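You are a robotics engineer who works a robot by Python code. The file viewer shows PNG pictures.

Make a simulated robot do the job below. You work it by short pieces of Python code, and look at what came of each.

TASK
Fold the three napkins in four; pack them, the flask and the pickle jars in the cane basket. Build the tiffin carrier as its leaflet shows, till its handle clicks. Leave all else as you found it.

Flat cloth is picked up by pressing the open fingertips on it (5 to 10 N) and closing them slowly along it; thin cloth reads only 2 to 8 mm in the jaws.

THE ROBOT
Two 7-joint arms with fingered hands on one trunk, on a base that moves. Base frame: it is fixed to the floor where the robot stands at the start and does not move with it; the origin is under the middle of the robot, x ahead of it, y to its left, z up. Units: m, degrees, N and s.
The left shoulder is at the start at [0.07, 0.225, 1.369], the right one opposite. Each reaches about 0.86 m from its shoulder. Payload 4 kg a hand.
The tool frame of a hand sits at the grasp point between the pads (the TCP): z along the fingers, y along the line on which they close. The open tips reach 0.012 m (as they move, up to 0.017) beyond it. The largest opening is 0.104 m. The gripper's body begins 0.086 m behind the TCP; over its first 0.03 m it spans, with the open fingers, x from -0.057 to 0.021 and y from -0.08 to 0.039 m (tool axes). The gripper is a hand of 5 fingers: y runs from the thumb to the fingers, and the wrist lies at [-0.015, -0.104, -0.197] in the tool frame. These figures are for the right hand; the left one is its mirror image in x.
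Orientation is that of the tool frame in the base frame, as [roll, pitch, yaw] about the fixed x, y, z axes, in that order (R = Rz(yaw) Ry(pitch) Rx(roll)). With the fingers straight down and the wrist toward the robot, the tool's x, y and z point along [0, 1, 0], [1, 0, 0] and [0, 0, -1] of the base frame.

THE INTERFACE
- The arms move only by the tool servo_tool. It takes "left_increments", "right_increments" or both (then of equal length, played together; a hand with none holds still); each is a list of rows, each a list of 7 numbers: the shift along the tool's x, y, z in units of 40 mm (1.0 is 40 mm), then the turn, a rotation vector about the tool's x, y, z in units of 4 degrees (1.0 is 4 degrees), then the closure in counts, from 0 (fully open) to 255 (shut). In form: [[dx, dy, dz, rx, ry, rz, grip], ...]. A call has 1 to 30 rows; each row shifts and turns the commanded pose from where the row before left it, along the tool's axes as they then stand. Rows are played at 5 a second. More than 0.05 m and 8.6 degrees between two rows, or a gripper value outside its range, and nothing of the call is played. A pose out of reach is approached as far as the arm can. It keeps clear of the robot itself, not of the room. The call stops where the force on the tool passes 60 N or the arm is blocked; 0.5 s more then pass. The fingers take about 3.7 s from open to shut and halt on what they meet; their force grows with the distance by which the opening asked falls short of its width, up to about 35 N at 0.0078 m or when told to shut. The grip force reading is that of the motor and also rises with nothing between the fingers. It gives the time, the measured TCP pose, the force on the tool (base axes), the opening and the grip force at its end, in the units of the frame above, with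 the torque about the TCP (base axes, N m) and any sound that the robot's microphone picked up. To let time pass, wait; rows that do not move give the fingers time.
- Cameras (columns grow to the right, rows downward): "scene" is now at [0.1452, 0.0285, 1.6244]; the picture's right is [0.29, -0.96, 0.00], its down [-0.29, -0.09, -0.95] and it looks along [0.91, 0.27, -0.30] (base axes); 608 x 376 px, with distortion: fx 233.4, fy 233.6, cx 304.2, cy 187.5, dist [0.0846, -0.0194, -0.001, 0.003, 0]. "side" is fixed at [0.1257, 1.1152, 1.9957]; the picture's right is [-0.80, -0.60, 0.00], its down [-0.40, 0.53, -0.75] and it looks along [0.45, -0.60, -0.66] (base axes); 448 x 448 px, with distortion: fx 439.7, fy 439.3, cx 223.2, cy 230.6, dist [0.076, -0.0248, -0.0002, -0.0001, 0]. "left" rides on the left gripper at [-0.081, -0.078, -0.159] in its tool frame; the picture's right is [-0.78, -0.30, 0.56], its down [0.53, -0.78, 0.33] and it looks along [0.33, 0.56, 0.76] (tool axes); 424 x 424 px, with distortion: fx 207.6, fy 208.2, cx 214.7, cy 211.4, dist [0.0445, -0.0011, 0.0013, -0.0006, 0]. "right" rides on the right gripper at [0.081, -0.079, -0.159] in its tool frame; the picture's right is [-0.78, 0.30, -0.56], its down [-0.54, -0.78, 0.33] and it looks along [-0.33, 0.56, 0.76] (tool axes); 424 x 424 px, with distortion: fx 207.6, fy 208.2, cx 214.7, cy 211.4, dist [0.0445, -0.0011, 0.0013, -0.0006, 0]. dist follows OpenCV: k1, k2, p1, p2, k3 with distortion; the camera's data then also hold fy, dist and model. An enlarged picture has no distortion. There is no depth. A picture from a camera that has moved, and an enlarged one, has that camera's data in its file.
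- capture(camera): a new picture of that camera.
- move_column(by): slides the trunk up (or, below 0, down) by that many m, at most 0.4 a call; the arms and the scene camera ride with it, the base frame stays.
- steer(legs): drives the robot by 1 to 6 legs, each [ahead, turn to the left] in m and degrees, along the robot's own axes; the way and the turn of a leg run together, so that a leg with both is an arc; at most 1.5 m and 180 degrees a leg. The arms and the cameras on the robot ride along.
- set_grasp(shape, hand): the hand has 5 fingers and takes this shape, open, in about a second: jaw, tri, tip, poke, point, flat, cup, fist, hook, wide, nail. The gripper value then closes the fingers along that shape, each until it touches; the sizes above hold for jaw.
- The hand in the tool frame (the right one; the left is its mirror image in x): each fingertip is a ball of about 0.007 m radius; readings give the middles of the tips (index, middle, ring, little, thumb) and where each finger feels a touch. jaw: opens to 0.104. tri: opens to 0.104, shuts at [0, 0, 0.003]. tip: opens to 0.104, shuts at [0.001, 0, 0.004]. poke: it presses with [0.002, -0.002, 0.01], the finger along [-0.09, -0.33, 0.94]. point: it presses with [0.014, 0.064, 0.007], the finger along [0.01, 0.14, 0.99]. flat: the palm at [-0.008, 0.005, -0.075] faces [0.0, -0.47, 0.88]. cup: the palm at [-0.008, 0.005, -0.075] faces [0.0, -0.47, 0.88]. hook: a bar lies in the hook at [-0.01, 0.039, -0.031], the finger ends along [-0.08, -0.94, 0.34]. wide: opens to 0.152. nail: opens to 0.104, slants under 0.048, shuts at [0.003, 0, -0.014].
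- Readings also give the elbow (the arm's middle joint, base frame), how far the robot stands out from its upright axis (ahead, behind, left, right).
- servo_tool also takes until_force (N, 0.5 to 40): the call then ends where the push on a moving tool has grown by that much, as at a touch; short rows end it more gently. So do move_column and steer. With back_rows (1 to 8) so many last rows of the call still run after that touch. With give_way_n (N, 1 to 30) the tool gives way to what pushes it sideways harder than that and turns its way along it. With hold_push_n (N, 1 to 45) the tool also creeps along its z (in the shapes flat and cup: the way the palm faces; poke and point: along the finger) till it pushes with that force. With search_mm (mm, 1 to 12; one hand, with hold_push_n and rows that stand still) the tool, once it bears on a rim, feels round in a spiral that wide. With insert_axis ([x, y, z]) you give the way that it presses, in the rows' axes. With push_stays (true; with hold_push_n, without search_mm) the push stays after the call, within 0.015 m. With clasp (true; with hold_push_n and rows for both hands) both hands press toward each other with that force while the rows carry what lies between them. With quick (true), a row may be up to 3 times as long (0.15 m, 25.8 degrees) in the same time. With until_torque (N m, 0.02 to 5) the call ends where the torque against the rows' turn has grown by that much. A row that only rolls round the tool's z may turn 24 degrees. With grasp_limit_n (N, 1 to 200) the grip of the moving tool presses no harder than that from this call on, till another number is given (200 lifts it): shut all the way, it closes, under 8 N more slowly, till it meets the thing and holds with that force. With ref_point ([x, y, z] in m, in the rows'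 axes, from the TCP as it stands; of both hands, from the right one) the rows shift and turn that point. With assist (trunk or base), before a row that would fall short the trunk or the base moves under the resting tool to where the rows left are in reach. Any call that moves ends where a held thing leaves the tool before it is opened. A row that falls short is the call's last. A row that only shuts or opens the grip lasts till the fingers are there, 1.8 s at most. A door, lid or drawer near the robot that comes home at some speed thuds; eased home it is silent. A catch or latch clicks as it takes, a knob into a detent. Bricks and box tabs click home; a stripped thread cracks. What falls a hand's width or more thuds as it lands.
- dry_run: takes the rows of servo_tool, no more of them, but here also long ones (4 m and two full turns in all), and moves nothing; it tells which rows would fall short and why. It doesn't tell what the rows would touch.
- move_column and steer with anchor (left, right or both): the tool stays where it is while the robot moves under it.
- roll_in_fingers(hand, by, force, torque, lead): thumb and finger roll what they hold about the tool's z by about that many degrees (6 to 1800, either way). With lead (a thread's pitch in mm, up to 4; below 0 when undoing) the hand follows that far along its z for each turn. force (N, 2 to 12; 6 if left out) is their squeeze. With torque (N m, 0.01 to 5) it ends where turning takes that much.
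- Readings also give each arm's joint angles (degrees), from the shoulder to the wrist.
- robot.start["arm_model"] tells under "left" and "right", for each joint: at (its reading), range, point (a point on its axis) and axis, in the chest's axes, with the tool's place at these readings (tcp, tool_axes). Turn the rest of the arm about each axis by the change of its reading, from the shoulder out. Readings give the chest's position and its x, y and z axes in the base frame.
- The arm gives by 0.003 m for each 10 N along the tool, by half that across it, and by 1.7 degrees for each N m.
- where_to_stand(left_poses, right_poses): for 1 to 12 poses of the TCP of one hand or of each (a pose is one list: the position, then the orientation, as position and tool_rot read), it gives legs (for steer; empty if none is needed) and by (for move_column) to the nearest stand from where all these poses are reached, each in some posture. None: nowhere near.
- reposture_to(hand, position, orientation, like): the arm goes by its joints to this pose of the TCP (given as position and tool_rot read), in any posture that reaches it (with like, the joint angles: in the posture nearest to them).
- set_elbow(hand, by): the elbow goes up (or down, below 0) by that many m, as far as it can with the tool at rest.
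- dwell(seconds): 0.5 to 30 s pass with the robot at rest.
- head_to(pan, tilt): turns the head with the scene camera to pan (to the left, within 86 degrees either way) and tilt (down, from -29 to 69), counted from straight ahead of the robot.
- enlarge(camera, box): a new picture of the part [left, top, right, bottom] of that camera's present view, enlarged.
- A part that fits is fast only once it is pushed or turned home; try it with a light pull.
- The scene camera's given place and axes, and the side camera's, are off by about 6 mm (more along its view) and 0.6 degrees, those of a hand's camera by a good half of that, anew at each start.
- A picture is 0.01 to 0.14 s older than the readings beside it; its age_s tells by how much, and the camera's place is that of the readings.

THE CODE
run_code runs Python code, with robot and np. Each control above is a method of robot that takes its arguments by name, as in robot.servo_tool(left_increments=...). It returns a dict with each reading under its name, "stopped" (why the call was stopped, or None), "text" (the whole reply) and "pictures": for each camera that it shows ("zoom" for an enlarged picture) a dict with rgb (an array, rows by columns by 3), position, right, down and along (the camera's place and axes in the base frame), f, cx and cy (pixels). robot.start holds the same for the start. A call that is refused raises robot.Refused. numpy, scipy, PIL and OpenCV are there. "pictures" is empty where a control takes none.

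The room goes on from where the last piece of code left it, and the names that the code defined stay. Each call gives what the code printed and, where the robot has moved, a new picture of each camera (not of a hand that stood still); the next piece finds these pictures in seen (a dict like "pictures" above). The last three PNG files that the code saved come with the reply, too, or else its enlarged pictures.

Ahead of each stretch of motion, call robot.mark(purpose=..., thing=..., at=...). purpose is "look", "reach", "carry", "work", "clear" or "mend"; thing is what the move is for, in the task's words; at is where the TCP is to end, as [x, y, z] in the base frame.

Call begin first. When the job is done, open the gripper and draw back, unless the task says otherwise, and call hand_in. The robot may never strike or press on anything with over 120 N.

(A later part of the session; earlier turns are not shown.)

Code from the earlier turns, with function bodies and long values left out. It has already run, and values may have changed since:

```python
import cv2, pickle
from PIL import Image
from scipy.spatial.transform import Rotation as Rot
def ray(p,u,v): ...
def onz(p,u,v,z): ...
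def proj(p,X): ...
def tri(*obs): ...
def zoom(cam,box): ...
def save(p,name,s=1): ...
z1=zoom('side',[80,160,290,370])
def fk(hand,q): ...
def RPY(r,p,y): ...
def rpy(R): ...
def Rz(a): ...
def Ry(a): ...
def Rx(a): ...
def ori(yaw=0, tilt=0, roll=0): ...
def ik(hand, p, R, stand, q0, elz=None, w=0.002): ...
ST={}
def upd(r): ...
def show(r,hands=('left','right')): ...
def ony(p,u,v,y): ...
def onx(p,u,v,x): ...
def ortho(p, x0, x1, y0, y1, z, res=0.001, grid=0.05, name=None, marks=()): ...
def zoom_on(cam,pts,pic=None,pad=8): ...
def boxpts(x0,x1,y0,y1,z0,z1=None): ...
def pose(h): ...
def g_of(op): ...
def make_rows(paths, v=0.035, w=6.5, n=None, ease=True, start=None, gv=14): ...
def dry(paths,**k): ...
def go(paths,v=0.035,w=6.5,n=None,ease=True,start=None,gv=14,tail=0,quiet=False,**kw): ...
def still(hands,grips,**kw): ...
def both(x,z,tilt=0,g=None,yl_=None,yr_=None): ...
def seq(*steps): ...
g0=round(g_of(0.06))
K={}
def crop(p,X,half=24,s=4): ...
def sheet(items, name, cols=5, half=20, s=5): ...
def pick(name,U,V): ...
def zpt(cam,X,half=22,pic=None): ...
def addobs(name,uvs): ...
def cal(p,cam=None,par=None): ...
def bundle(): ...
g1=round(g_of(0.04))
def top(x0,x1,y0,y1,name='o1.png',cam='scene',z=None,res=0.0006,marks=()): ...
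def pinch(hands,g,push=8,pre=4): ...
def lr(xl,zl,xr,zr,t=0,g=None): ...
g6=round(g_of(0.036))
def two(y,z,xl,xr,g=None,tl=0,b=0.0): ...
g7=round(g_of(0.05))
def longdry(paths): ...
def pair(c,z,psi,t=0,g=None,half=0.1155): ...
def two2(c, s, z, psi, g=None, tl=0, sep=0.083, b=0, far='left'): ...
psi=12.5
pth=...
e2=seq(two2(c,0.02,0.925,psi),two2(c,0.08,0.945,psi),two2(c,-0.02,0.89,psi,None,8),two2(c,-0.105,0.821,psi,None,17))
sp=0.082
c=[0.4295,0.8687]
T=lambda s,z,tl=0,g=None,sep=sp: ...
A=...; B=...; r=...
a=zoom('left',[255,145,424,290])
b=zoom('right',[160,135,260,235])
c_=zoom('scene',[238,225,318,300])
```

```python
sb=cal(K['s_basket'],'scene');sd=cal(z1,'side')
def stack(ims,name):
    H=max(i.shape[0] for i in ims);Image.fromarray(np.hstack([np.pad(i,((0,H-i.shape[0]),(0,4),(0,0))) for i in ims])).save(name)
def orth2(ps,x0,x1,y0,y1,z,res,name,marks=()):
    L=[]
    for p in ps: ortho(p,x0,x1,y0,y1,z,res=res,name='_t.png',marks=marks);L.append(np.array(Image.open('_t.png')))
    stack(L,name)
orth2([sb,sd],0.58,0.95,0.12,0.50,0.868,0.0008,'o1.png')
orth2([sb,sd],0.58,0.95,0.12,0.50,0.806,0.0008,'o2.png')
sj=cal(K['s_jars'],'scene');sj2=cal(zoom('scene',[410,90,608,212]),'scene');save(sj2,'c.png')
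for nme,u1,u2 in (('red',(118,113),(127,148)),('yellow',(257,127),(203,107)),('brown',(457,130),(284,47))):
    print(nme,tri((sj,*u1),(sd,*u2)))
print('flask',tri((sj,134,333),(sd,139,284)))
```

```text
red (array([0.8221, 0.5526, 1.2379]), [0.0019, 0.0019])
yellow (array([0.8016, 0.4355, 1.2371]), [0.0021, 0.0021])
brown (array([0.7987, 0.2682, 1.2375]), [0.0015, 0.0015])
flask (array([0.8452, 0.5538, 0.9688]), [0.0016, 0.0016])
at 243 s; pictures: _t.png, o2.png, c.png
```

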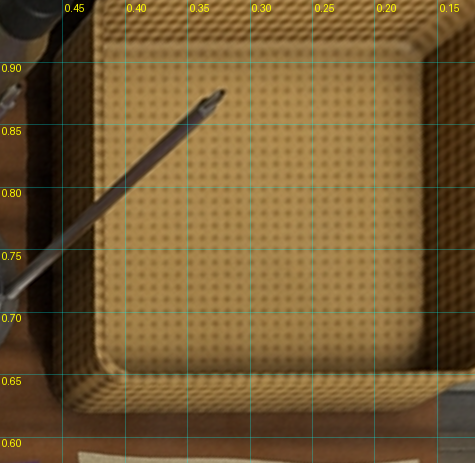

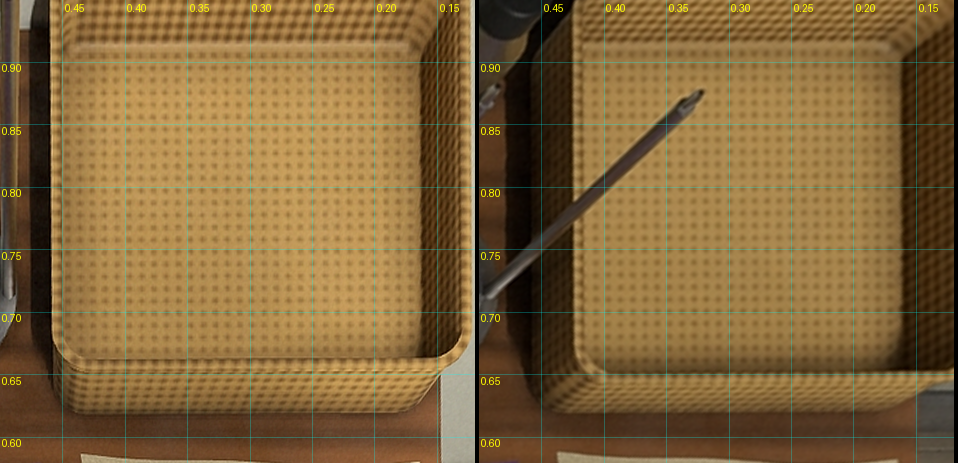

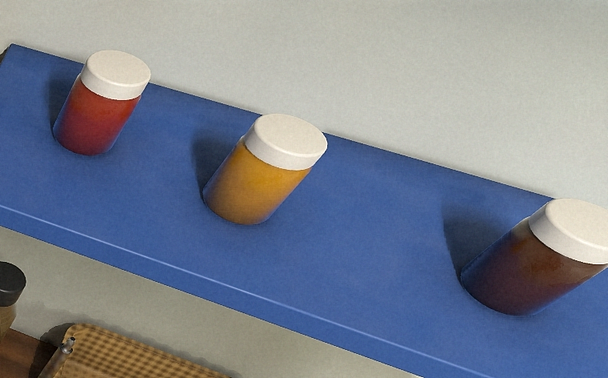

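```python
def hand_caps(h,op):
    a=op/2+0.007;s=1 if h=='right' else -1
    dz=0.003 if op<0.11 else 0.003-0.016*(op-0.104)/0.048
    C=[]
    for x,xk,tz in((0.006,0.011,0),(-0.011,-0.009,0),(-0.028,-0.028,-0.003),(-0.043,-0.047,-0.016)):
        tip=np.array([x,a,dz+tz]);mcp=np.array([xk,0.027,-0.078+0.3*tz]);pip=np.array([(x+xk)/2,0.034+0.47*a,-0.038+0.6*tz-(0.012 if op>0.11 else 0)])
        C+=[(tip,pip,0.0085),(pip,mcp,0.011)]
    tip=np.array([0,-a,dz]);ip=np.array([0,-0.024-0.55*a,-0.028+(dz-0.003)]);mp=np.array([0,-0.034-0.25*a,-0.06]);cmc=np.array([0,-0.036,-0.10])
    C+=[(tip,ip,0.0085),(ip,mp,0.013),(mp,cmc,0.019)]
    for x in(0.006,-0.017,-0.04): C.append((np.array([x,0.022,-0.088]),np.array([-0.015+(x+0.017)*0.6,-0.045,-0.128]),0.018))
    W=np.array([-0.015,-0.104,-0.197]);ax=np.array([0,0.573,0.819])
    C+=[(W+0.075*ax,W+0.04*ax,0.038),(W,W,0.047),(np.array([0.087,-0.088,-0.170]),np.array([0.087,-0.088,-0.170]),0.027),(W+0.055*ax,np.array([0.08,-0.09,-0.175]),0.011)]
    M=np.array([s,1,1.]);return [(p*M,q*M,r) for p,q,r in C]
def hand_spheres(h,p,R,op):
    P=[];Rr=[]
    for a,b,r in hand_caps(h,op):
        k=max(1,int(np.ceil(np.linalg.norm(b-a)/0.008))+1)
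        for t in np.linspace(0,1,k): P.append(a+(b-a)*t);Rr.append(r)
    return np.array(P)@R.T+p,np.array(Rr)
def overlay(pic,P,Rr,name,s=1):
    I=Image.fromarray(np.array(pic['rgb'],np.uint8));I=I.resize((int(I.width*s),int(I.height*s)),Image.BICUBIC)
    m=np.zeros((I.height,I.width),np.uint8);uv=proj(pic,P);d=(P-pic['position'])@pic['along']
    for (u,v),r,z in zip(uv,Rr,d):
        if z>0.02: cv2.circle(m,(int((u+.5)*s),int((v+.5)*s)),int(r*pic['f']/z*s),255,-1)
    e=cv2.Canny(m,50,100)>0;A=np.array(I);A[e]=[255,0,0];Image.fromarray(A).save(name)
PR,RR=hand_spheres('right',*pose('right'),0.06);PL,RL=hand_spheres('left',*pose('left'),0.06)
overlay(cal(zoom('side',[195,290,315,420]),'side'),PR,RR,'a.png',1.2)
overlay(cal(zoom('right',[260,0,424,164]),'right'),PL,RL,'b.png',1.2)
overlay(cal(zoom('scene',[160,160,280,245]),'scene'),PL,RL,'c.png',1)
```

```text
at 243 s; pictures: a.png, b.png, c.png
```

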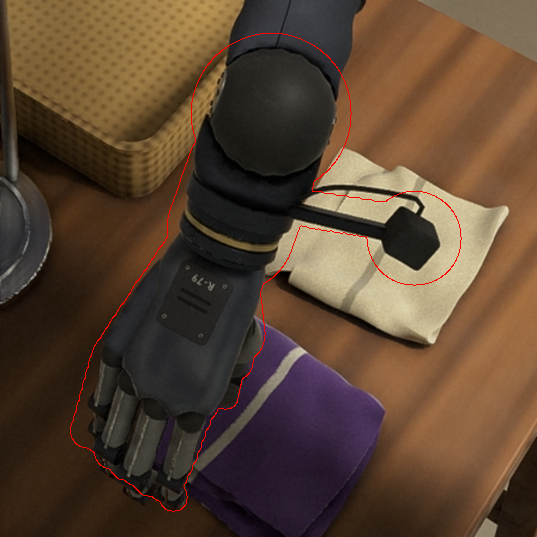

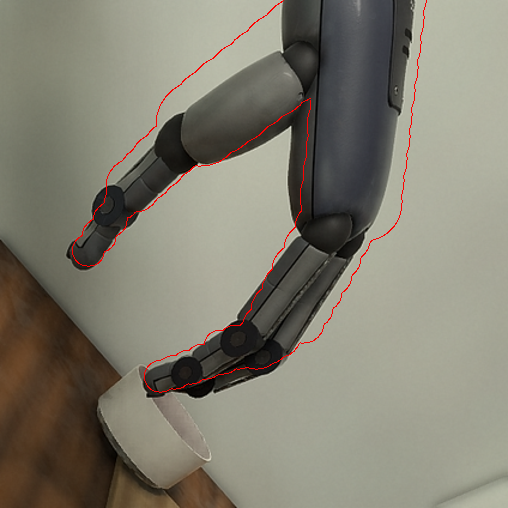

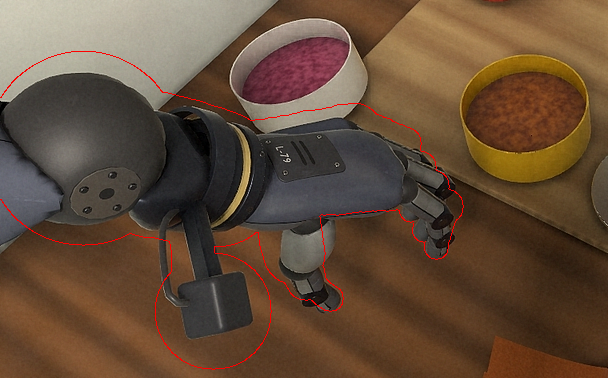

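```python
def hand_caps(h,op):
    a=op/2+0.007;s=1 if h=='right' else -1
    dz=0.003 if op<0.11 else 0.003-0.016*(op-0.104)/0.048
    C=[]
    for x,xk,tz in((0.006,0.011,0),(-0.011,-0.009,0),(-0.028,-0.028,-0.003),(-0.043,-0.047,-0.016)):
        tip=np.array([x,a,dz+tz]);mcp=np.array([xk,0.025,-0.078+0.3*tz]);pip=np.array([(x+xk)/2,0.032+0.47*a,-0.036+0.6*tz-(0.012 if op>0.11 else 0)])
        C+=[(tip,pip,0.0078),(pip,mcp,0.0105)]
    tip=np.array([0,-a,dz]);ip=np.array([0,-0.020-0.6*a,-0.022+(dz-0.003)]);mp=np.array([0,-0.029-0.27*a,-0.055]);cmc=np.array([0,-0.03,-0.095])
    C+=[(tip,ip,0.0085),(ip,mp,0.012),(mp,cmc,0.016)]
    for x in(0.006,-0.017,-0.04): C.append((np.array([x,0.02,-0.086]),np.array([-0.015+(x+0.017)*0.6,-0.045,-0.128]),0.017))
    W=np.array([-0.015,-0.104,-0.197]);ax=np.array([0,0.573,0.819]);cm=np.array([0.084,-0.085,-0.167])
    C+=[(W+0.06*ax,W+0.04*ax,0.035),(W,W,0.042),(cm,cm,0.022),(W+0.05*ax,cm,0.011)]
    M=np.array([s,1,1.]);return [(p*M,q*M,r) for p,q,r in C]
ENV={'table':('b',[0.29,0.145,0.76],[0.95,1.32,0.80]),'wall':('b',[0.95,-1,0],[1.2,2,2.5]),'wallL':('b',[-2,1.33,0],[1.2,1.5,2.5]),
 'blue':('b',[0.713,0.158,1.15],[0.95,0.637,1.17]),'leafshelf':('b',[0.718,0.662,1.15],[0.95,1.18,1.172]),'leaflet':('b',[0.73,0.68,1.17],[0.95,1.17,1.45]),
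 'upper':('b',[0.63,0.14,1.555],[0.95,1.33,1.59]),'upperL':('b',[-1.5,1.07,1.555],[0.95,1.33,1.59]),
 'bkF':('b',[0.619,0.157,0.80],[0.627,0.457,0.864]),'bkB':('b',[0.908,0.157,0.80],[0.916,0.457,0.864]),'bkR':('b',[0.619,0.156,0.80],[0.916,0.164,0.864]),'bkL':('b',[0.619,0.450,0.80],[0.916,0.458,0.864]),'bkfloor':('b',[0.62,0.157,0.80],[0.915,0.457,0.806]),
 'rodL':('c',[0.7195,0.6202],0.0055,0.80,1.061),'rodR':('c',[0.7154,0.4926],0.0055,0.80,1.061),'framebase':('c',[0.7175,0.5564],0.072,0.80,0.813),
 'flask':('c',[0.845,0.554],0.026,0.80,0.969),'jred':('c',[0.822,0.5526],0.021,1.17,1.238),'jyel':('c',[0.8016,0.4355],0.021,1.17,1.238),'jbrn':('c',[0.7987,0.2682],0.021,1.17,1.238),
 'board':('b',[0.622,0.655,0.80],[0.92,1.21,0.809])}
for y in (0.215,0.58,0.715,1.12):
    ENV[f'br{y}']=('b',[0.77,y-0.012,1.135],[0.95,y+0.012,1.15]);ENV[f'bv{y}']=('b',[0.935,y-0.012,1.02],[0.95,y+0.012,1.15])
def sdf(o,P):
    if o[0]=='b':
        lo,hi=np.array(o[1]),np.array(o[2]);q=np.abs(P-(lo+hi)/2)-(hi-lo)/2
        return np.linalg.norm(np.maximum(q,0),axis=1)+np.minimum(q.max(1),0)
    q=np.stack([np.linalg.norm(P[:,:2]-o[1],axis=1)-o[2],np.abs(P[:,2]-(o[3]+o[4])/2)-(o[4]-o[3])/2],1)
    return np.linalg.norm(np.maximum(q,0),axis=1)+np.minimum(q.max(1),0)
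def clear(P,Rr,skip=()):
    return {k:float((sdf(o,P)-Rr).min()) for k,o in ENV.items() if k not in skip}
def stand():
    c=ST['chest position'];ax=ST['chest axes'][0];return (c[0],c[1],np.degrees(np.arctan2(ax[1],ax[0])),c[2])
def arm_spheres(pts):
    P=[];Rr=[]
    for a,b,r in((pts[1],pts[3],0.052),(pts[3],pts[5],0.042)):
        for t in np.linspace(0,1,14): P.append(a+(b-a)*t);Rr.append(r)
    return np.array(P),np.array(Rr)
def check(h,wp,skip=(),start=None,lim=0.03,arm=True,st=None,q0=None,op0=None):
    p0=start or pose(h);rows,_=make_rows({h:wp},start={h:p0},v=0.03);p,R=p0;best={};q=np.array(q0 if q0 is not None else ST[h+'_joint angles']);worst=0
    for i,rw in enumerate(rows[h]):
        p=p+R@np.array(rw[:3])*0.04;R=R@Rot.from_rotvec(np.radians(np.array(rw[3:6])*4)).as_matrix()
        P,Rr=hand_spheres(h,p,R,op0 if op0 is not None else 0.1037*(1-rw[6]/255));c=clear(P,Rr,skip)
        if arm:
            q,e,er,pts=ik(h,p,R,st or stand(),q);worst=max(worst,e)
            c.update({'arm:'+k:v for k,v in clear(*arm_spheres(pts)).items()})
        for k,v in c.items():
            if v<best.get(k,(9,))[0]: best[k]=(round(v,3),p.round(3).tolist())
    print({k:v for k,v in best.items() if v[0]<lim},'ik miss',round(worst,4),'q',q.round(0))
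def lay_path(y,yaw=0,xe=0.745,z0=0.806):
    dz=z0-0.801;n=np.array([np.cos(np.radians(yaw)),np.sin(np.radians(yaw))]);e=np.array([xe,y])
    W=[(0.150,0.945,42),(0.138,0.912,40),(0.100,0.890,35),(0.055,0.860,28),(0.022,0.835,22),(0,0.823,18)]
    return [([*(e+s*n),z+dz],ori(yaw,t)) for s,z,t in W]
pk=np.array([0.463,0.772]);yw=105
pick=[([*pk,0.85],ori(yw,2),g7),([*pk,0.815],ori(yw,2),255)]
carry=[([0.465,0.76,0.90],ori(yw-5,8)),([0.49,0.66,0.99],ori(80,22)),([0.56,0.42,1.02],ori(35,38)),([0.66,0.27,1.02],ori(8,44)),([0.80,0.24,0.99],ori(0,44))]
check('right',pick+carry+lay_path(0.24))
r=longdry({'right':pick+carry+lay_path(0.24)})
```

```text
{'table': (0.003, [0.463, 0.772, 0.815]), 'bkR': (0.024, [0.754, 0.24, 0.833]), 'bkfloor': (0.008, [0.745, 0.24, 0.828])} ik miss 0.0 q [-27.  43.   2.  85. -22. -21.  80.]
['every row is in reach']
at 243 s; pictures: scene, side
```

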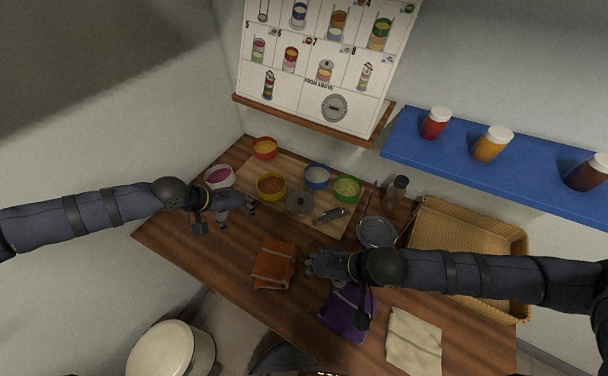

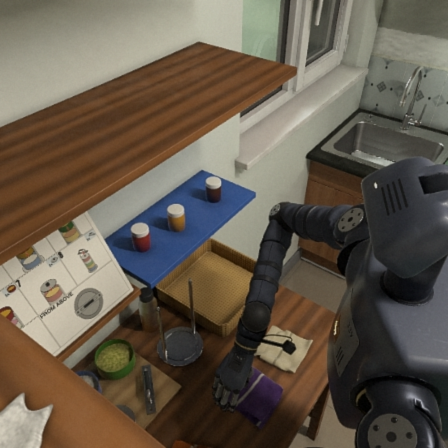

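```python
pk=np.array([0.4595,0.7625]);yw=103
robot.mark(purpose='reach',thing='folded orange napkin',at=[*pk,0.815])
r=go({'right':[([0.455,0.74,0.885],ori(yw-2,2),g6),([*pk,0.85],ori(yw,2.4),g6),([*pk,0.819],ori(yw,2.4),g6)]},v=0.03,quiet=True)
r=pinch('right',g6,push=10)
b=zoom('right',[130,150,300,320]);p=top(0.32,0.58,0.68,0.95,res=0.0006)
```

```text
touch [([0.46, 0.7624, 0.8126], [0.7, -0.4, 10.6])]
t 249.6 stopped: None | base [0.1346, 0.5383, 29.1] chest z 1.3693
  right [0.4601, 0.7622, 0.8133] [177.8, -0.2, -167.4] F [0.1, -1.3, 11.5] M [-0.38, 0.0, 0.19] open 0.0 gf 34.9 q [47.0, 23.1, -99.7, 85.0, 46.0, -24.8, 4.4] el [0.555, 0.39, 1.154]
  * left_mean force [0.05, -1.21, 1.25]
  * right_mean force [0.25, -1.3, 9.21]
  * right_touch [None, None, None, None, [0.0035, -0.0159, 0.0126]]
  * right joints allow a turn about the tool's z of [110.0, -10.0]
  * stops so far 2
[[[0.0057, 0.0025, 0.0045], [-0.0112, -0.0007, 0.0037], [-0.0277, 0.0001, 0.0011], [-0.0429, 0.001, -0.0125], [0.0016, -0.0109, 0.005]]]
at 250 s; pictures: scene, right, side, o1.png
```

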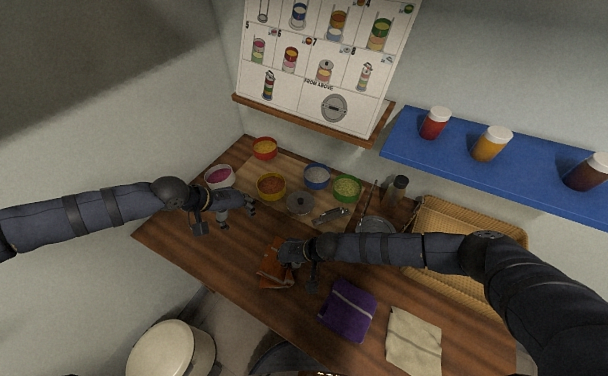

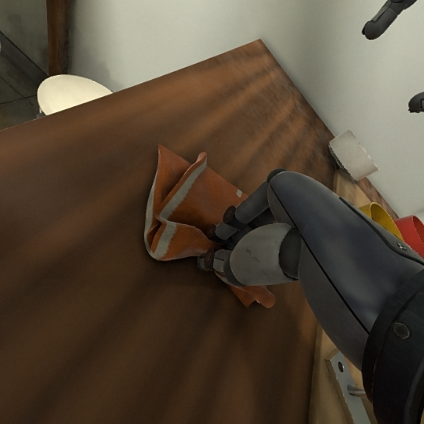

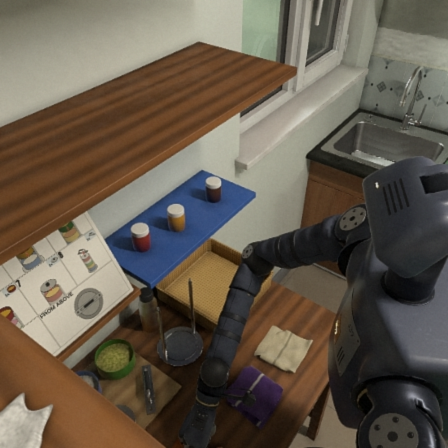

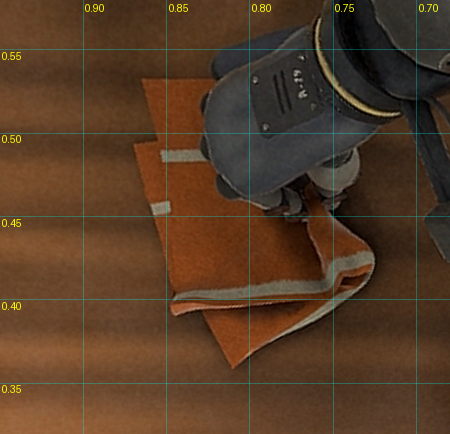

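```python
robot.mark(purpose='carry',thing='folded orange napkin to the basket',at=[0.745,0.24,0.83])
carry=[([0.458,0.768,0.90],ori(yw-3,6)),([0.485,0.67,0.985],ori(80,18)),([0.55,0.43,1.015],ori(35,32)),([0.62,0.29,1.015],ori(10,38))]
r=go({'right':carry},v=0.033)
a=zoom('side',[205,235,305,335]);b=zoom('right',[110,170,300,360]);c_=zoom('scene',[400,210,560,340])
```

```text
t 254.3 stopped: None | base [0.1346, 0.5383, 29.1] chest z 1.3689
  right [0.6217, 0.2901, 1.0106] [141.9, -0.2, 100.3] F [0.2, -0.3, -0.3] M [-0.07, 0.22, 0.16] open 0.0 gf 35.2 q [-43.4, 95.6, -41.4, 126.6, -59.9, -85.6, 148.5] el [0.487, 0.101, 1.372]
  * right joints allow a turn about the tool's z of [140.0, -250.0]
  * stops so far 2
at 254 s; pictures: scene, right, side, 309_zoom.png, 310_zoom.png, 311_zoom.png
```

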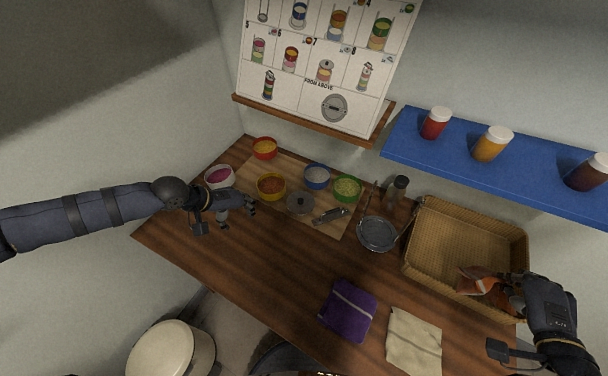

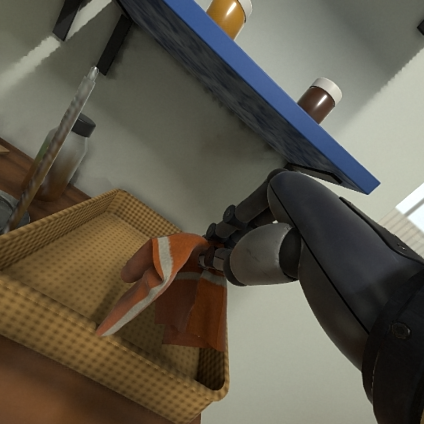

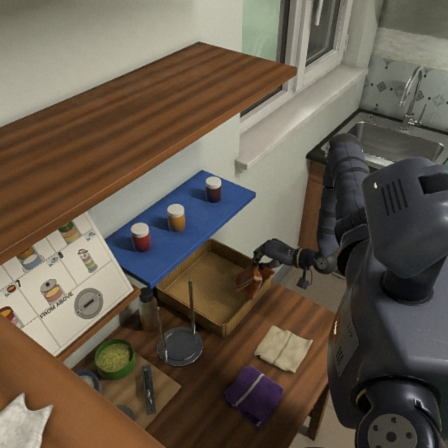

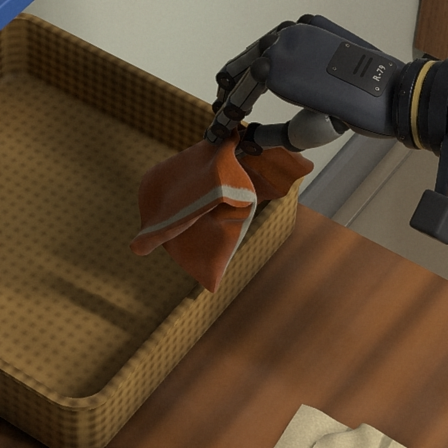

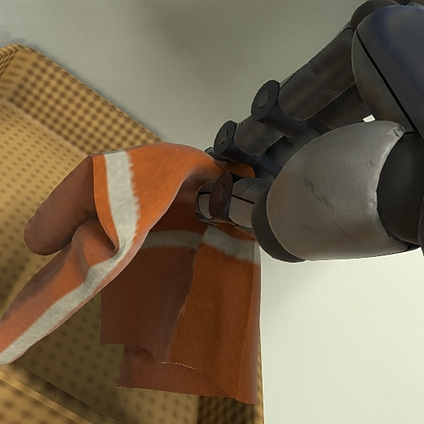

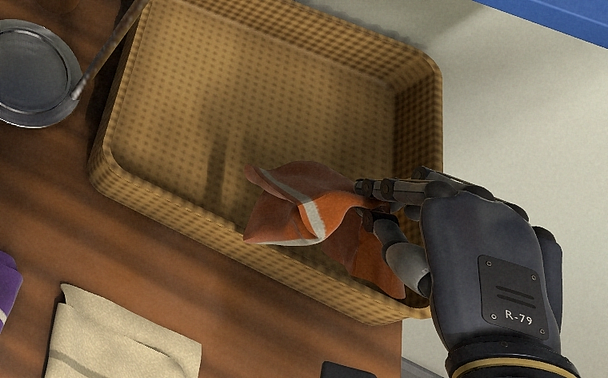

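```python
a_,b_,cc=cal(a,'side'),cal(b,'right'),cal(c_,'scene')
print('centre corner',tri((a_,252,195),(cc,322,238),(b_,122,250)))
print('lower near corner',tri((a_,211,290),(cc,244,240),(b_,2,360)))
print('upper near corner',tri((a_,135,250),(cc,247,170),(b_,25,240)))
print('far crease end',tri((a_,312,165),(cc,404,298),(b_,257,403)))
print('far corners?',[onx(b_,*uv,x) for uv in((117,386),(101,343),(168,360)) for x in(0.62,0.65)])
```

```text
centre corner (array([0.5835, 0.3123, 0.9872]), [0.002, 0.0015, 0.0006])
lower near corner (array([0.6098, 0.3191, 0.8787]), [0.0017, 0.0049, 0.0061])
upper near corner (array([0.6635, 0.3386, 0.8996]), [0.0017, 0.0014, 0.0018])
far crease end (array([0.5747, 0.2455, 0.9709]), [0.0018, 0.0003, 0.0018])
far corners? [array([0.62  , 0.2646, 0.8949]), array([0.65  , 0.2509, 0.8603]), array([0.62  , 0.2844, 0.9114]), array([0.65  , 0.2744, 0.8798]), array([0.62  , 0.2554, 0.9231]), array([0.65  , 0.2401, 0.8936])]
at 254 s; pictures: none, as the robot has not moved
```

```python
def lay_away(y,yaw=0,xe=0.782,z0=0.806):
    dz=z0-0.806;n=np.array([np.cos(np.radians(yaw)),np.sin(np.radians(yaw))]);e=np.array([xe,y])
    W=[(-0.146,0.998,10),(-0.132,0.942,0),(-0.087,0.914,-4),(-0.042,0.875,-8),(-0.014,0.845,-12),(0,0.828,-14)]
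    return [([*(e+s*n),z+dz],ori(yaw,t)) for s,z,t in W]
wp=lay_away(0.248)
check('right',wp,lim=0.05);r=longdry({'right':wp})
if 'every row' in r['text']:
    r=go({'right':wp},v=0.018,w=5)
    a=zoom('side',[180,235,280,335]);b=zoom('right',[90,170,300,380])
```

```text
{'table': (0.016, [0.782, 0.248, 0.828]), 'blue': (0.039, [0.743, 0.248, 0.872]), 'bkR': (0.029, [0.782, 0.248, 0.828]), 'bkfloor': (0.01, [0.782, 0.248, 0.828]), 'arm:blue': (0.002, [0.782, 0.248, 0.828])} ik miss 0.0881 q [-65. 110.  -0.  90.  23. -11. 114.]
['every row is in reach']
t 260.5 stopped: None | base [0.1346, 0.5383, 29.1] chest z 1.3691
  right [0.7815, 0.2473, 0.8287] [-165.9, 0.2, 89.9] F [-3.0, 2.1, 0.0] M [-0.25, -0.43, -0.16] open 0.0 gf 34.9 q [10.6, 63.8, -38.7, 68.3, 56.9, -37.4, 35.0] el [0.485, 0.145, 1.218]
  * right joints allow a turn about the tool's z of [100.0, -10.0]
  * stops so far 2
at 261 s; pictures: scene, right, side, 315_zoom.png, 316_zoom.png
```

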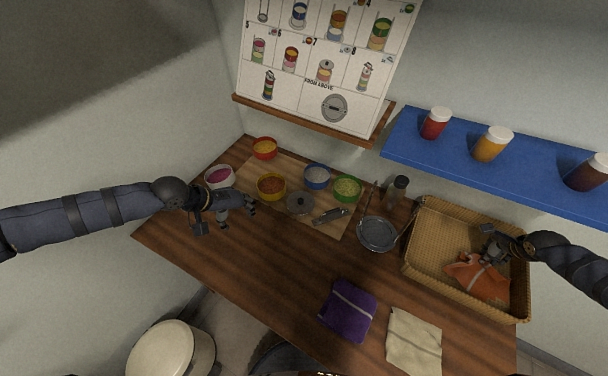

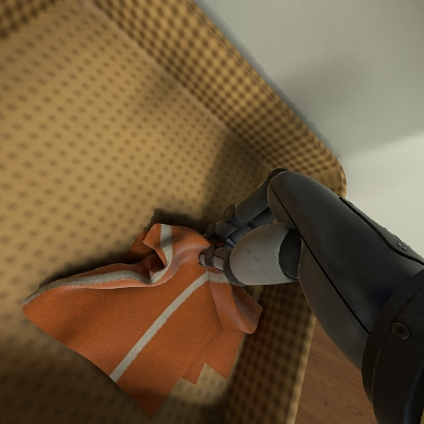

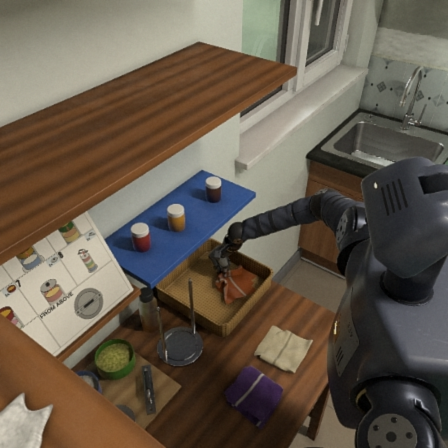

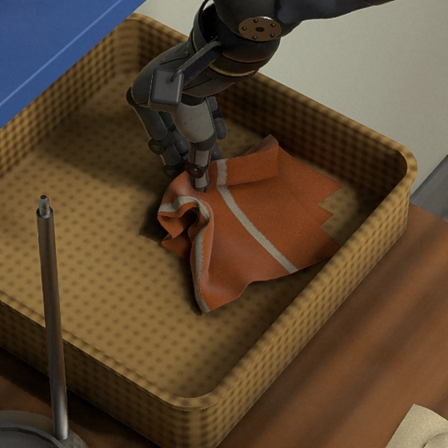

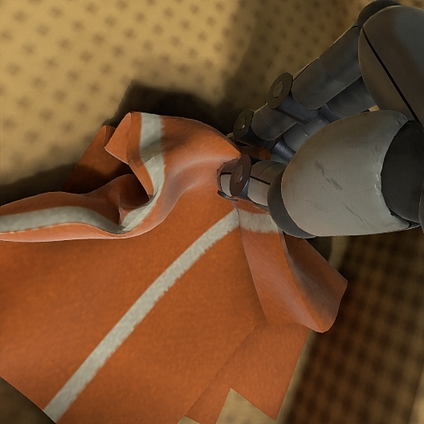

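```python
c_=cal(zoom('scene',[430,225,530,315]),'scene');save(c_,'c.png')
ortho(c_,0.62,0.86,0.15,0.39,0.808,res=0.0005,name='o1.png')
ortho(cal(b,'right'),0.62,0.86,0.15,0.39,0.808,res=0.0005,name='o2.png')
```

```text
at 261 s; pictures: c.png, o1.png, o2.png
```

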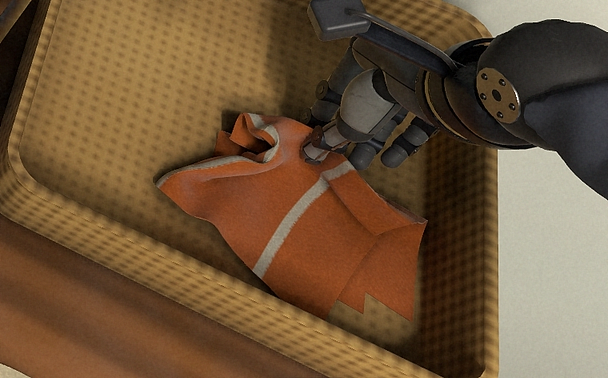

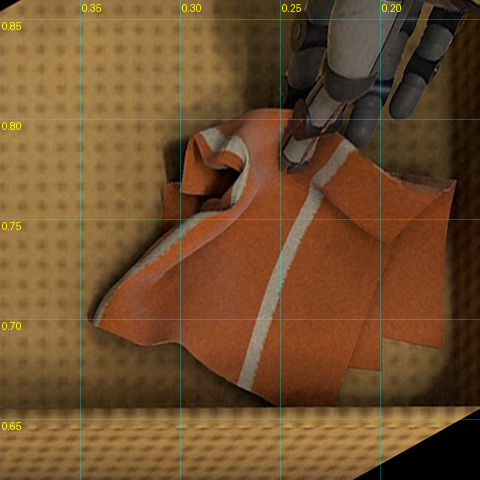

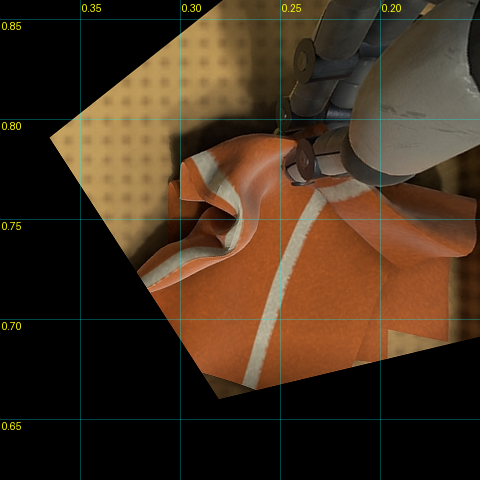

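```python
def rim_path(y,yaw=0,xe=0.778,z0=0.806,te=-10):
    dz=z0-0.806;n=np.array([1,np.tan(np.radians(yaw))])
    W=[(0.585,0.940,4),(0.625,0.925,0),(0.665,0.908,-3),(0.705,0.878+0.3*dz,-6),(0.742,0.846+0.8*dz,-8),(xe,0.828+dz,te)]
    return [([x,y+(x-xe)*n[1],z],ori(yaw,t)) for x,z,t in W]
robot.mark(purpose='mend',thing='folded orange napkin (lay it again over the rim)',at=[0.778,0.25,0.828])
out=[([0.725,0.249,0.90],ori(0,0)),([0.66,0.25,0.985],ori(0,8)),([0.585,0.25,0.995],ori(0,8)),([0.56,0.25,0.965],ori(0,6))]
check('right',out+rim_path(0.25),lim=0.04,q0=[10,55,-38,70,50,-40,35])
r=longdry({'right':out+rim_path(0.25)})
if 'every row' in r['text']:
    r=go({'right':out},v=0.025,quiet=True)
    r=go({'right':rim_path(0.25)},v=0.018)
    c_=cal(zoom('scene',[430,225,530,315]),'scene');save(c_,'c.png')
    a=zoom('side',[180,235,280,335]);save(a,'a.png')
```

```text
{'table': (0.016, [0.778, 0.25, 0.828]), 'bkR': (0.029, [0.775, 0.248, 0.836]), 'bkfloor': (0.01, [0.778, 0.25, 0.828]), 'arm:blue': (0.037, [0.775, 0.248, 0.836])} ik miss 0.0 q [ -5.  48.  -2.  72.  40. -47.  22.]
['every row is in reach']
t 267.8 stopped: None | base [0.1346, 0.5383, 29.1] chest z 1.3694
  right [0.7778, 0.2511, 0.8273] [-169.9, -0.3, 90.0] F [-2.4, -0.1, -1.5] M [0.12, -0.36, 0.17] open 0.0 gf 35.2 q [7.5, 65.4, -39.6, 72.1, 49.9, -32.3, 44.3] el [0.479, 0.137, 1.224]
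  * right joints allow a turn about the tool's z of [110.0, -10.0]
  * stops so far 2
at 268 s; pictures: scene, right, side, c.png, a.png
```

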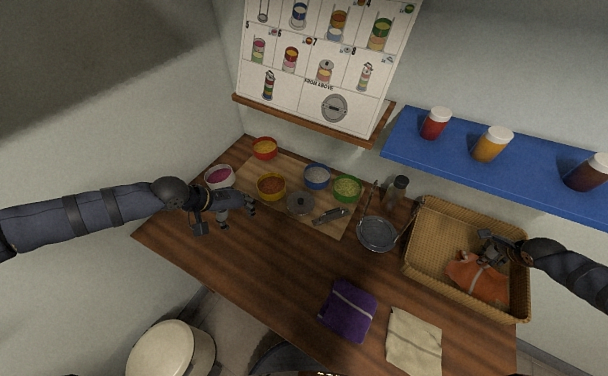

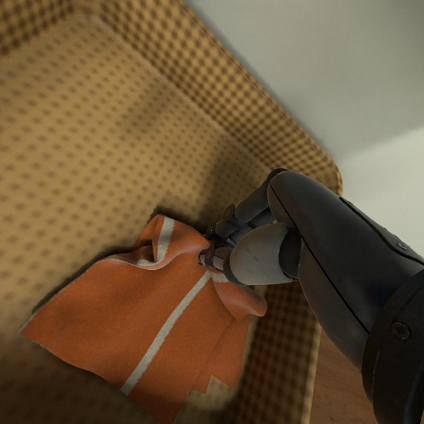

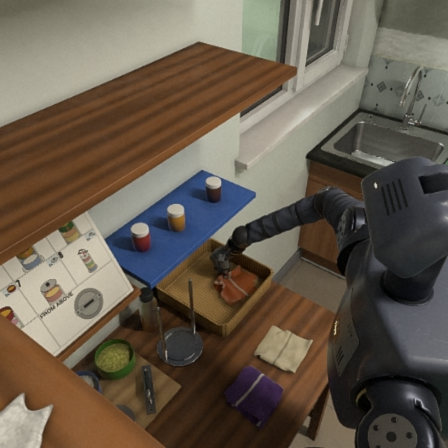

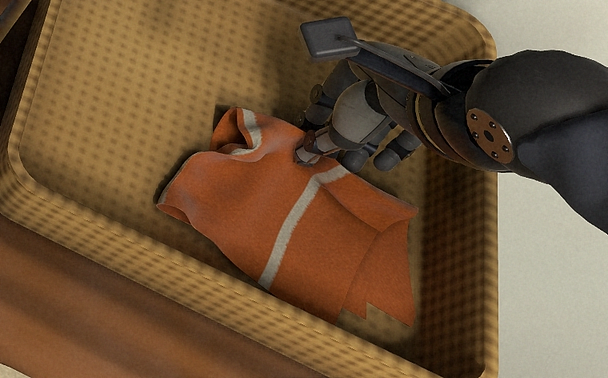

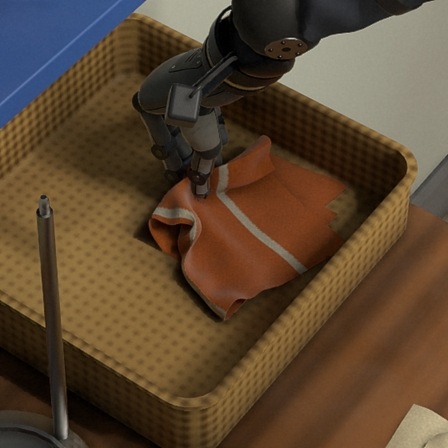

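```python
robot.mark(purpose='clear',thing='folded orange napkin',at=[0.50,0.40,0.92])
wp=[([0.783,0.251,0.831],ori(0,-9),g1),([0.78,0.251,0.875],ori(0,2),g1),([0.69,0.29,0.925],ori(15,10),g1),([0.51,0.41,0.925],ori(60,3),g6)]
check('right',wp,lim=0.04)
r=go({'right':wp},v=0.03)
c_=cal(zoom('scene',[430,225,530,315]),'scene');save(c_,'c.png')
a=zoom('side',[180,235,280,335]);save(a,'a.png')
ortho(c_,0.62,0.86,0.15,0.39,0.808,res=0.0005,name='o1.png')
```

```text
{'table': (0.014, [0.782, 0.251, 0.828]), 'bkR': (0.031, [0.779, 0.251, 0.827]), 'bkfloor': (0.008, [0.782, 0.251, 0.828])} ik miss 0.0001 q [-60.  73.   1. 130.   6. -20.  42.]
t 272.6 stopped: None | base [0.1346, 0.5383, 29.1] chest z 1.3701
  right [0.5104, 0.4105, 0.9246] [177.5, 0.1, 149.8] F [-1.7, 0.6, -1.8] M [0.22, -0.35, -0.1] open 0.0389 gf 0.0 q [-45.4, 86.5, -20.2, 129.7, -24.5, -23.2, 81.6] el [0.46, 0.087, 1.338]
  * right joints allow a turn about the tool's z of [140.0, -10.0]
  * stops so far 2
at 273 s; pictures: scene, right, side, c.png, a.png, o1.png
```

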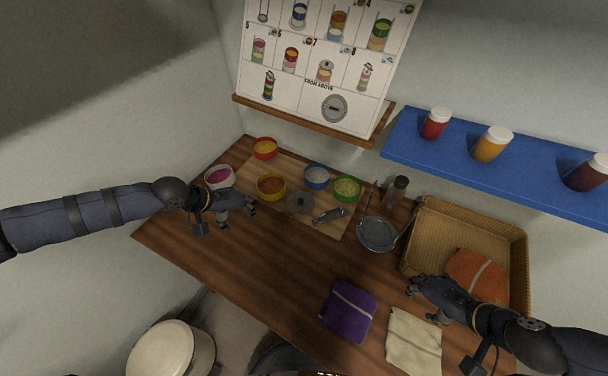

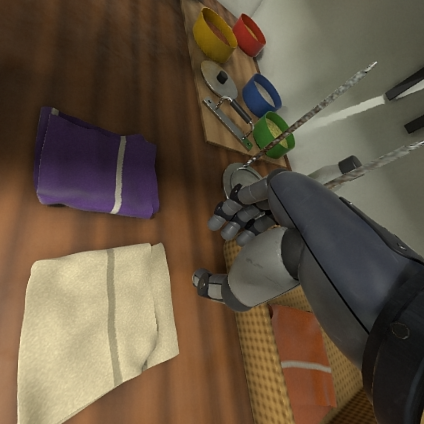

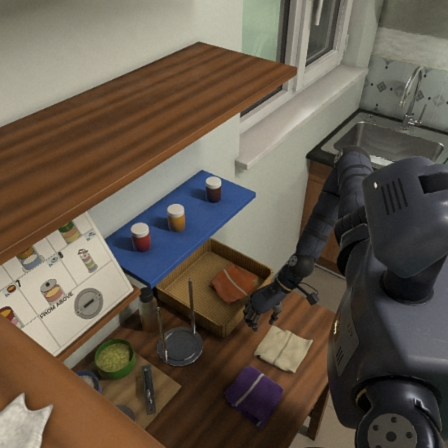

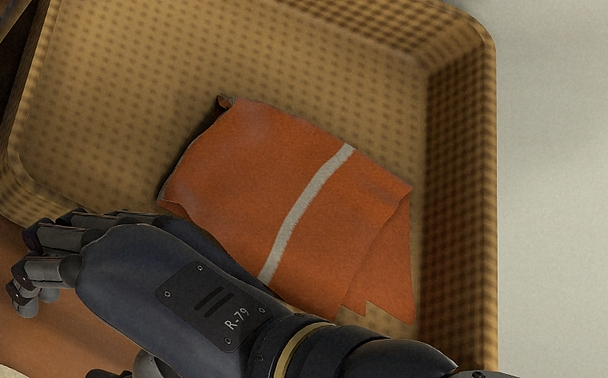

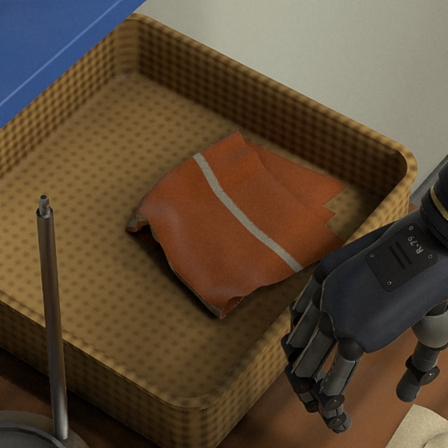

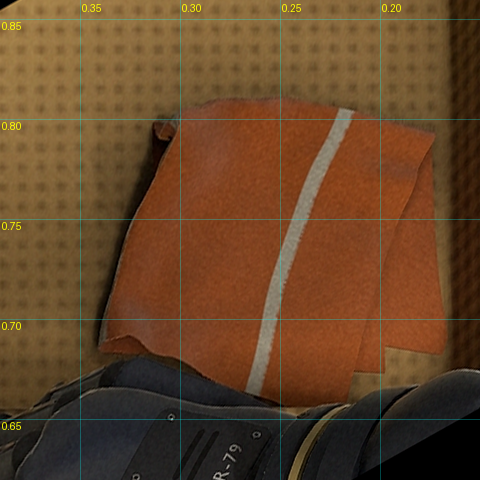

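```python
THUMB=np.array([0,-0.059,0.002])
def by_tip(tip,R,off=THUMB,g=None): return (np.array(tip)-R@off,R,g)
Rt=ori(25,18)
wp=[([0.61,0.32,0.935],ori(38,14),0),by_tip([0.661,0.238,0.885],Rt,g=0),by_tip([0.661,0.238,0.845],Rt,g=0)]
stroke=[by_tip([0.661,0.238,0.814],Rt,g=0),by_tip([0.664,0.19,0.814],Rt,g=0)]
check('right',wp+stroke,lim=0.04,q0=[10,55,-38,110,0,-40,50]);r=longdry({'right':wp+stroke})
robot.mark(purpose='mend',thing='folded orange napkin (stroke the top half square)',at=list(map(float,stroke[1][0])))
r=go({'right':wp},v=0.03)
p=top(0.62,0.84,0.15,0.37,cam='right',z=0.808,res=0.0004)
b=zoom('right',[60,180,300,420]);save(b,'b.png',1.3)
```

```text
{'table': (0.005, [0.714, 0.213, 0.834]), 'bkF': (0.016, [0.712, 0.255, 0.834]), 'bkR': (0.01, [0.714, 0.213, 0.834]), 'bkfloor': (-0.001, [0.714, 0.213, 0.834])} ik miss 0.0032 q [-21.  74. -41.  79. -90. -27. 171.]
['every row is in reach']
t 277.0 stopped: None | base [0.1346, 0.5383, 29.1] chest z 1.3701
  right [0.7114, 0.2616, 0.8643] [161.7, -0.2, 115.1] F [-1.3, -0.9, 1.3] M [-0.03, 0.24, 0.21] open 0.1039 gf 0.1 q [-30.3, 74.8, -26.5, 89.3, -80.3, -23.4, 158.8] el [0.431, 0.085, 1.279]
  * right joints allow a turn about the tool's z of [200.0, -10.0]
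  * stops so far 2
at 277 s; pictures: scene, right, side, o1.png, b.png
```

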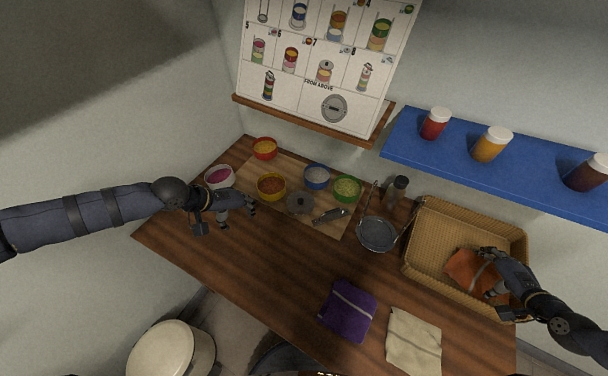

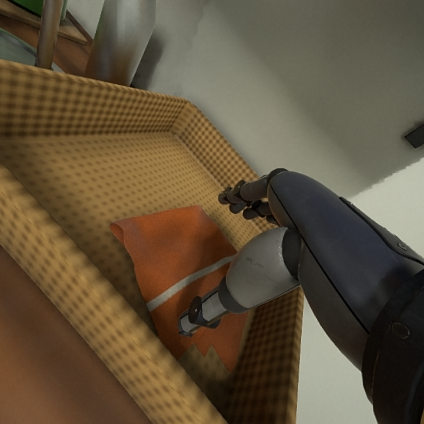

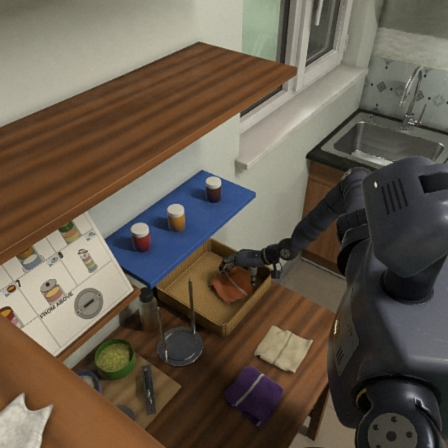

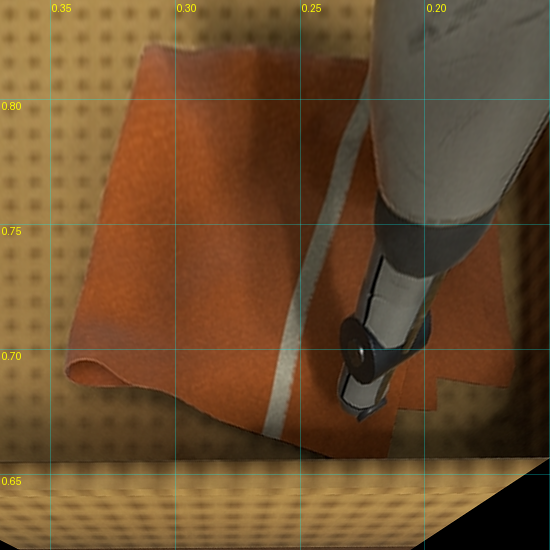

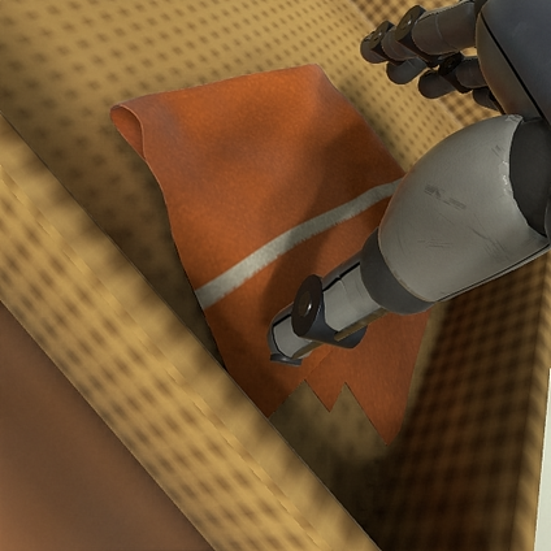

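```python
r=go({'right':[by_tip([0.668,0.249,0.835],Rt,g=0),by_tip([0.667,0.249,0.818],Rt,g=0)]},v=0.015,quiet=True)
r=still('right',[0]*5,hold_push_n=5)
p_,R_=pose('right');print('thumb',p_+R_@np.array(r['right_fingertips'][4]))
b=zoom('right',[110,210,290,390])
```

```text
t 279.7 stopped: None | base [0.1346, 0.5383, 29.1] chest z 1.3702
  right [0.7195, 0.273, 0.8316] [162.5, -0.1, 115.1] F [-2.2, -1.1, 5.9] M [-0.11, 0.37, 0.19] open 0.0979 gf 0.1 q [-22.3, 66.8, -28.6, 82.6, -85.7, -17.4, 157.9] el [0.42, 0.097, 1.235]
  * left_mean force [0.54, -0.46, 0.13]
  * right_mean force [-0.84, -0.22, 1.74]
  * right joints allow a turn about the tool's z of [0.0, 0.0]
  * stops so far 2
thumb [0.6667 0.2488 0.8129]
at 280 s; pictures: scene, right, side, 337_zoom.png
```

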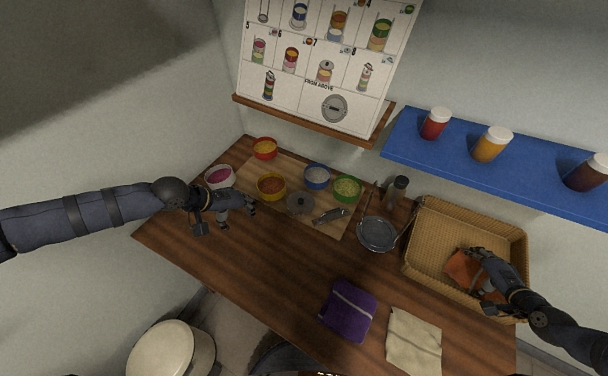

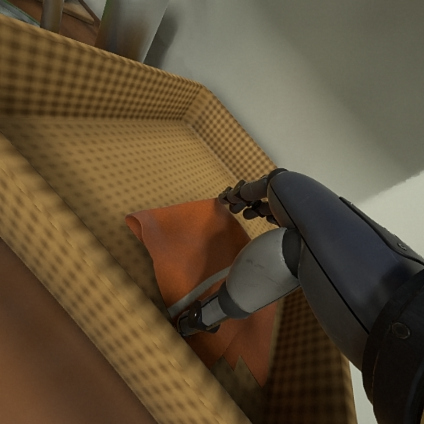

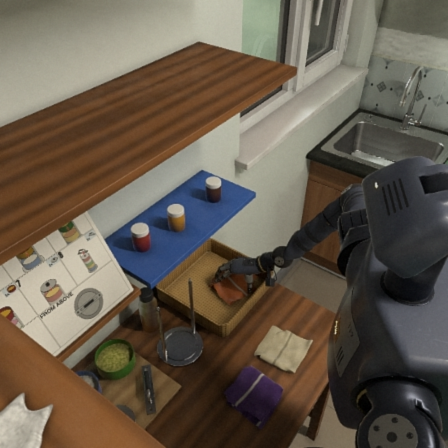

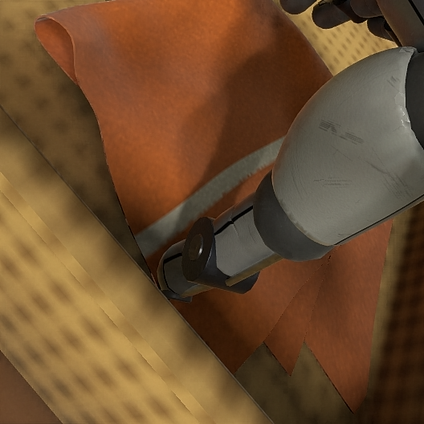

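```python
p_,R_=pose('right')
wp=[(p_+[0.0,-0.043,0.0003],R_,0)]
r=longdry({'right':wp})
if 'every row' in r['text']:
    r=go({'right':wp},v=0.008)
    p_,R_=pose('right')
    robot.mark(purpose='clear',thing='folded orange napkin',at=[0.69,0.27,0.91])
    r=go({'right':[(p_+[0.003,0.002,0.03],R_,0),([0.70,0.275,0.905],ori(33,12),30)]},v=0.03)
    p=top(0.62,0.84,0.15,0.37,cam='right',z=0.808,res=0.0004)
    a=zoom('side',[180,235,280,335]);save(a,'a.png')
```

```text
['every row is in reach']
t 281.6 stopped: None | base [0.1346, 0.5382, 29.1] chest z 1.3694
  right [0.7183, 0.2343, 0.8317] [162.5, 0.3, 114.5] F [0.9, 1.6, 2.5] M [-0.24, 0.28, 0.05] open 0.1039 gf 0.0 q [-12.7, 74.1, -48.4, 78.9, -89.4, -26.9, 172.2] el [0.449, 0.098, 1.264]
  * right joints allow a turn about the tool's z of [270.0, 0.0]
  * stops so far 2
t 283.3 stopped: None | base [0.1346, 0.5383, 29.1] chest z 1.3694
  right [0.7002, 0.2744, 0.9045] [167.7, 0.4, 123.3] F [0.9, 0.8, 0.1] M [0.0, 0.17, 0.24] open 0.0904 gf 0.1 q [-15.1, 89.7, -47.3, 97.7, -78.0, -22.1, 162.8] el [0.474, 0.093, 1.35]
  * right joints allow a turn about the tool's z of [180.0, 0.0]
  * stops so far 2
at 283 s; pictures: scene, right, side, o1.png, a.png
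```

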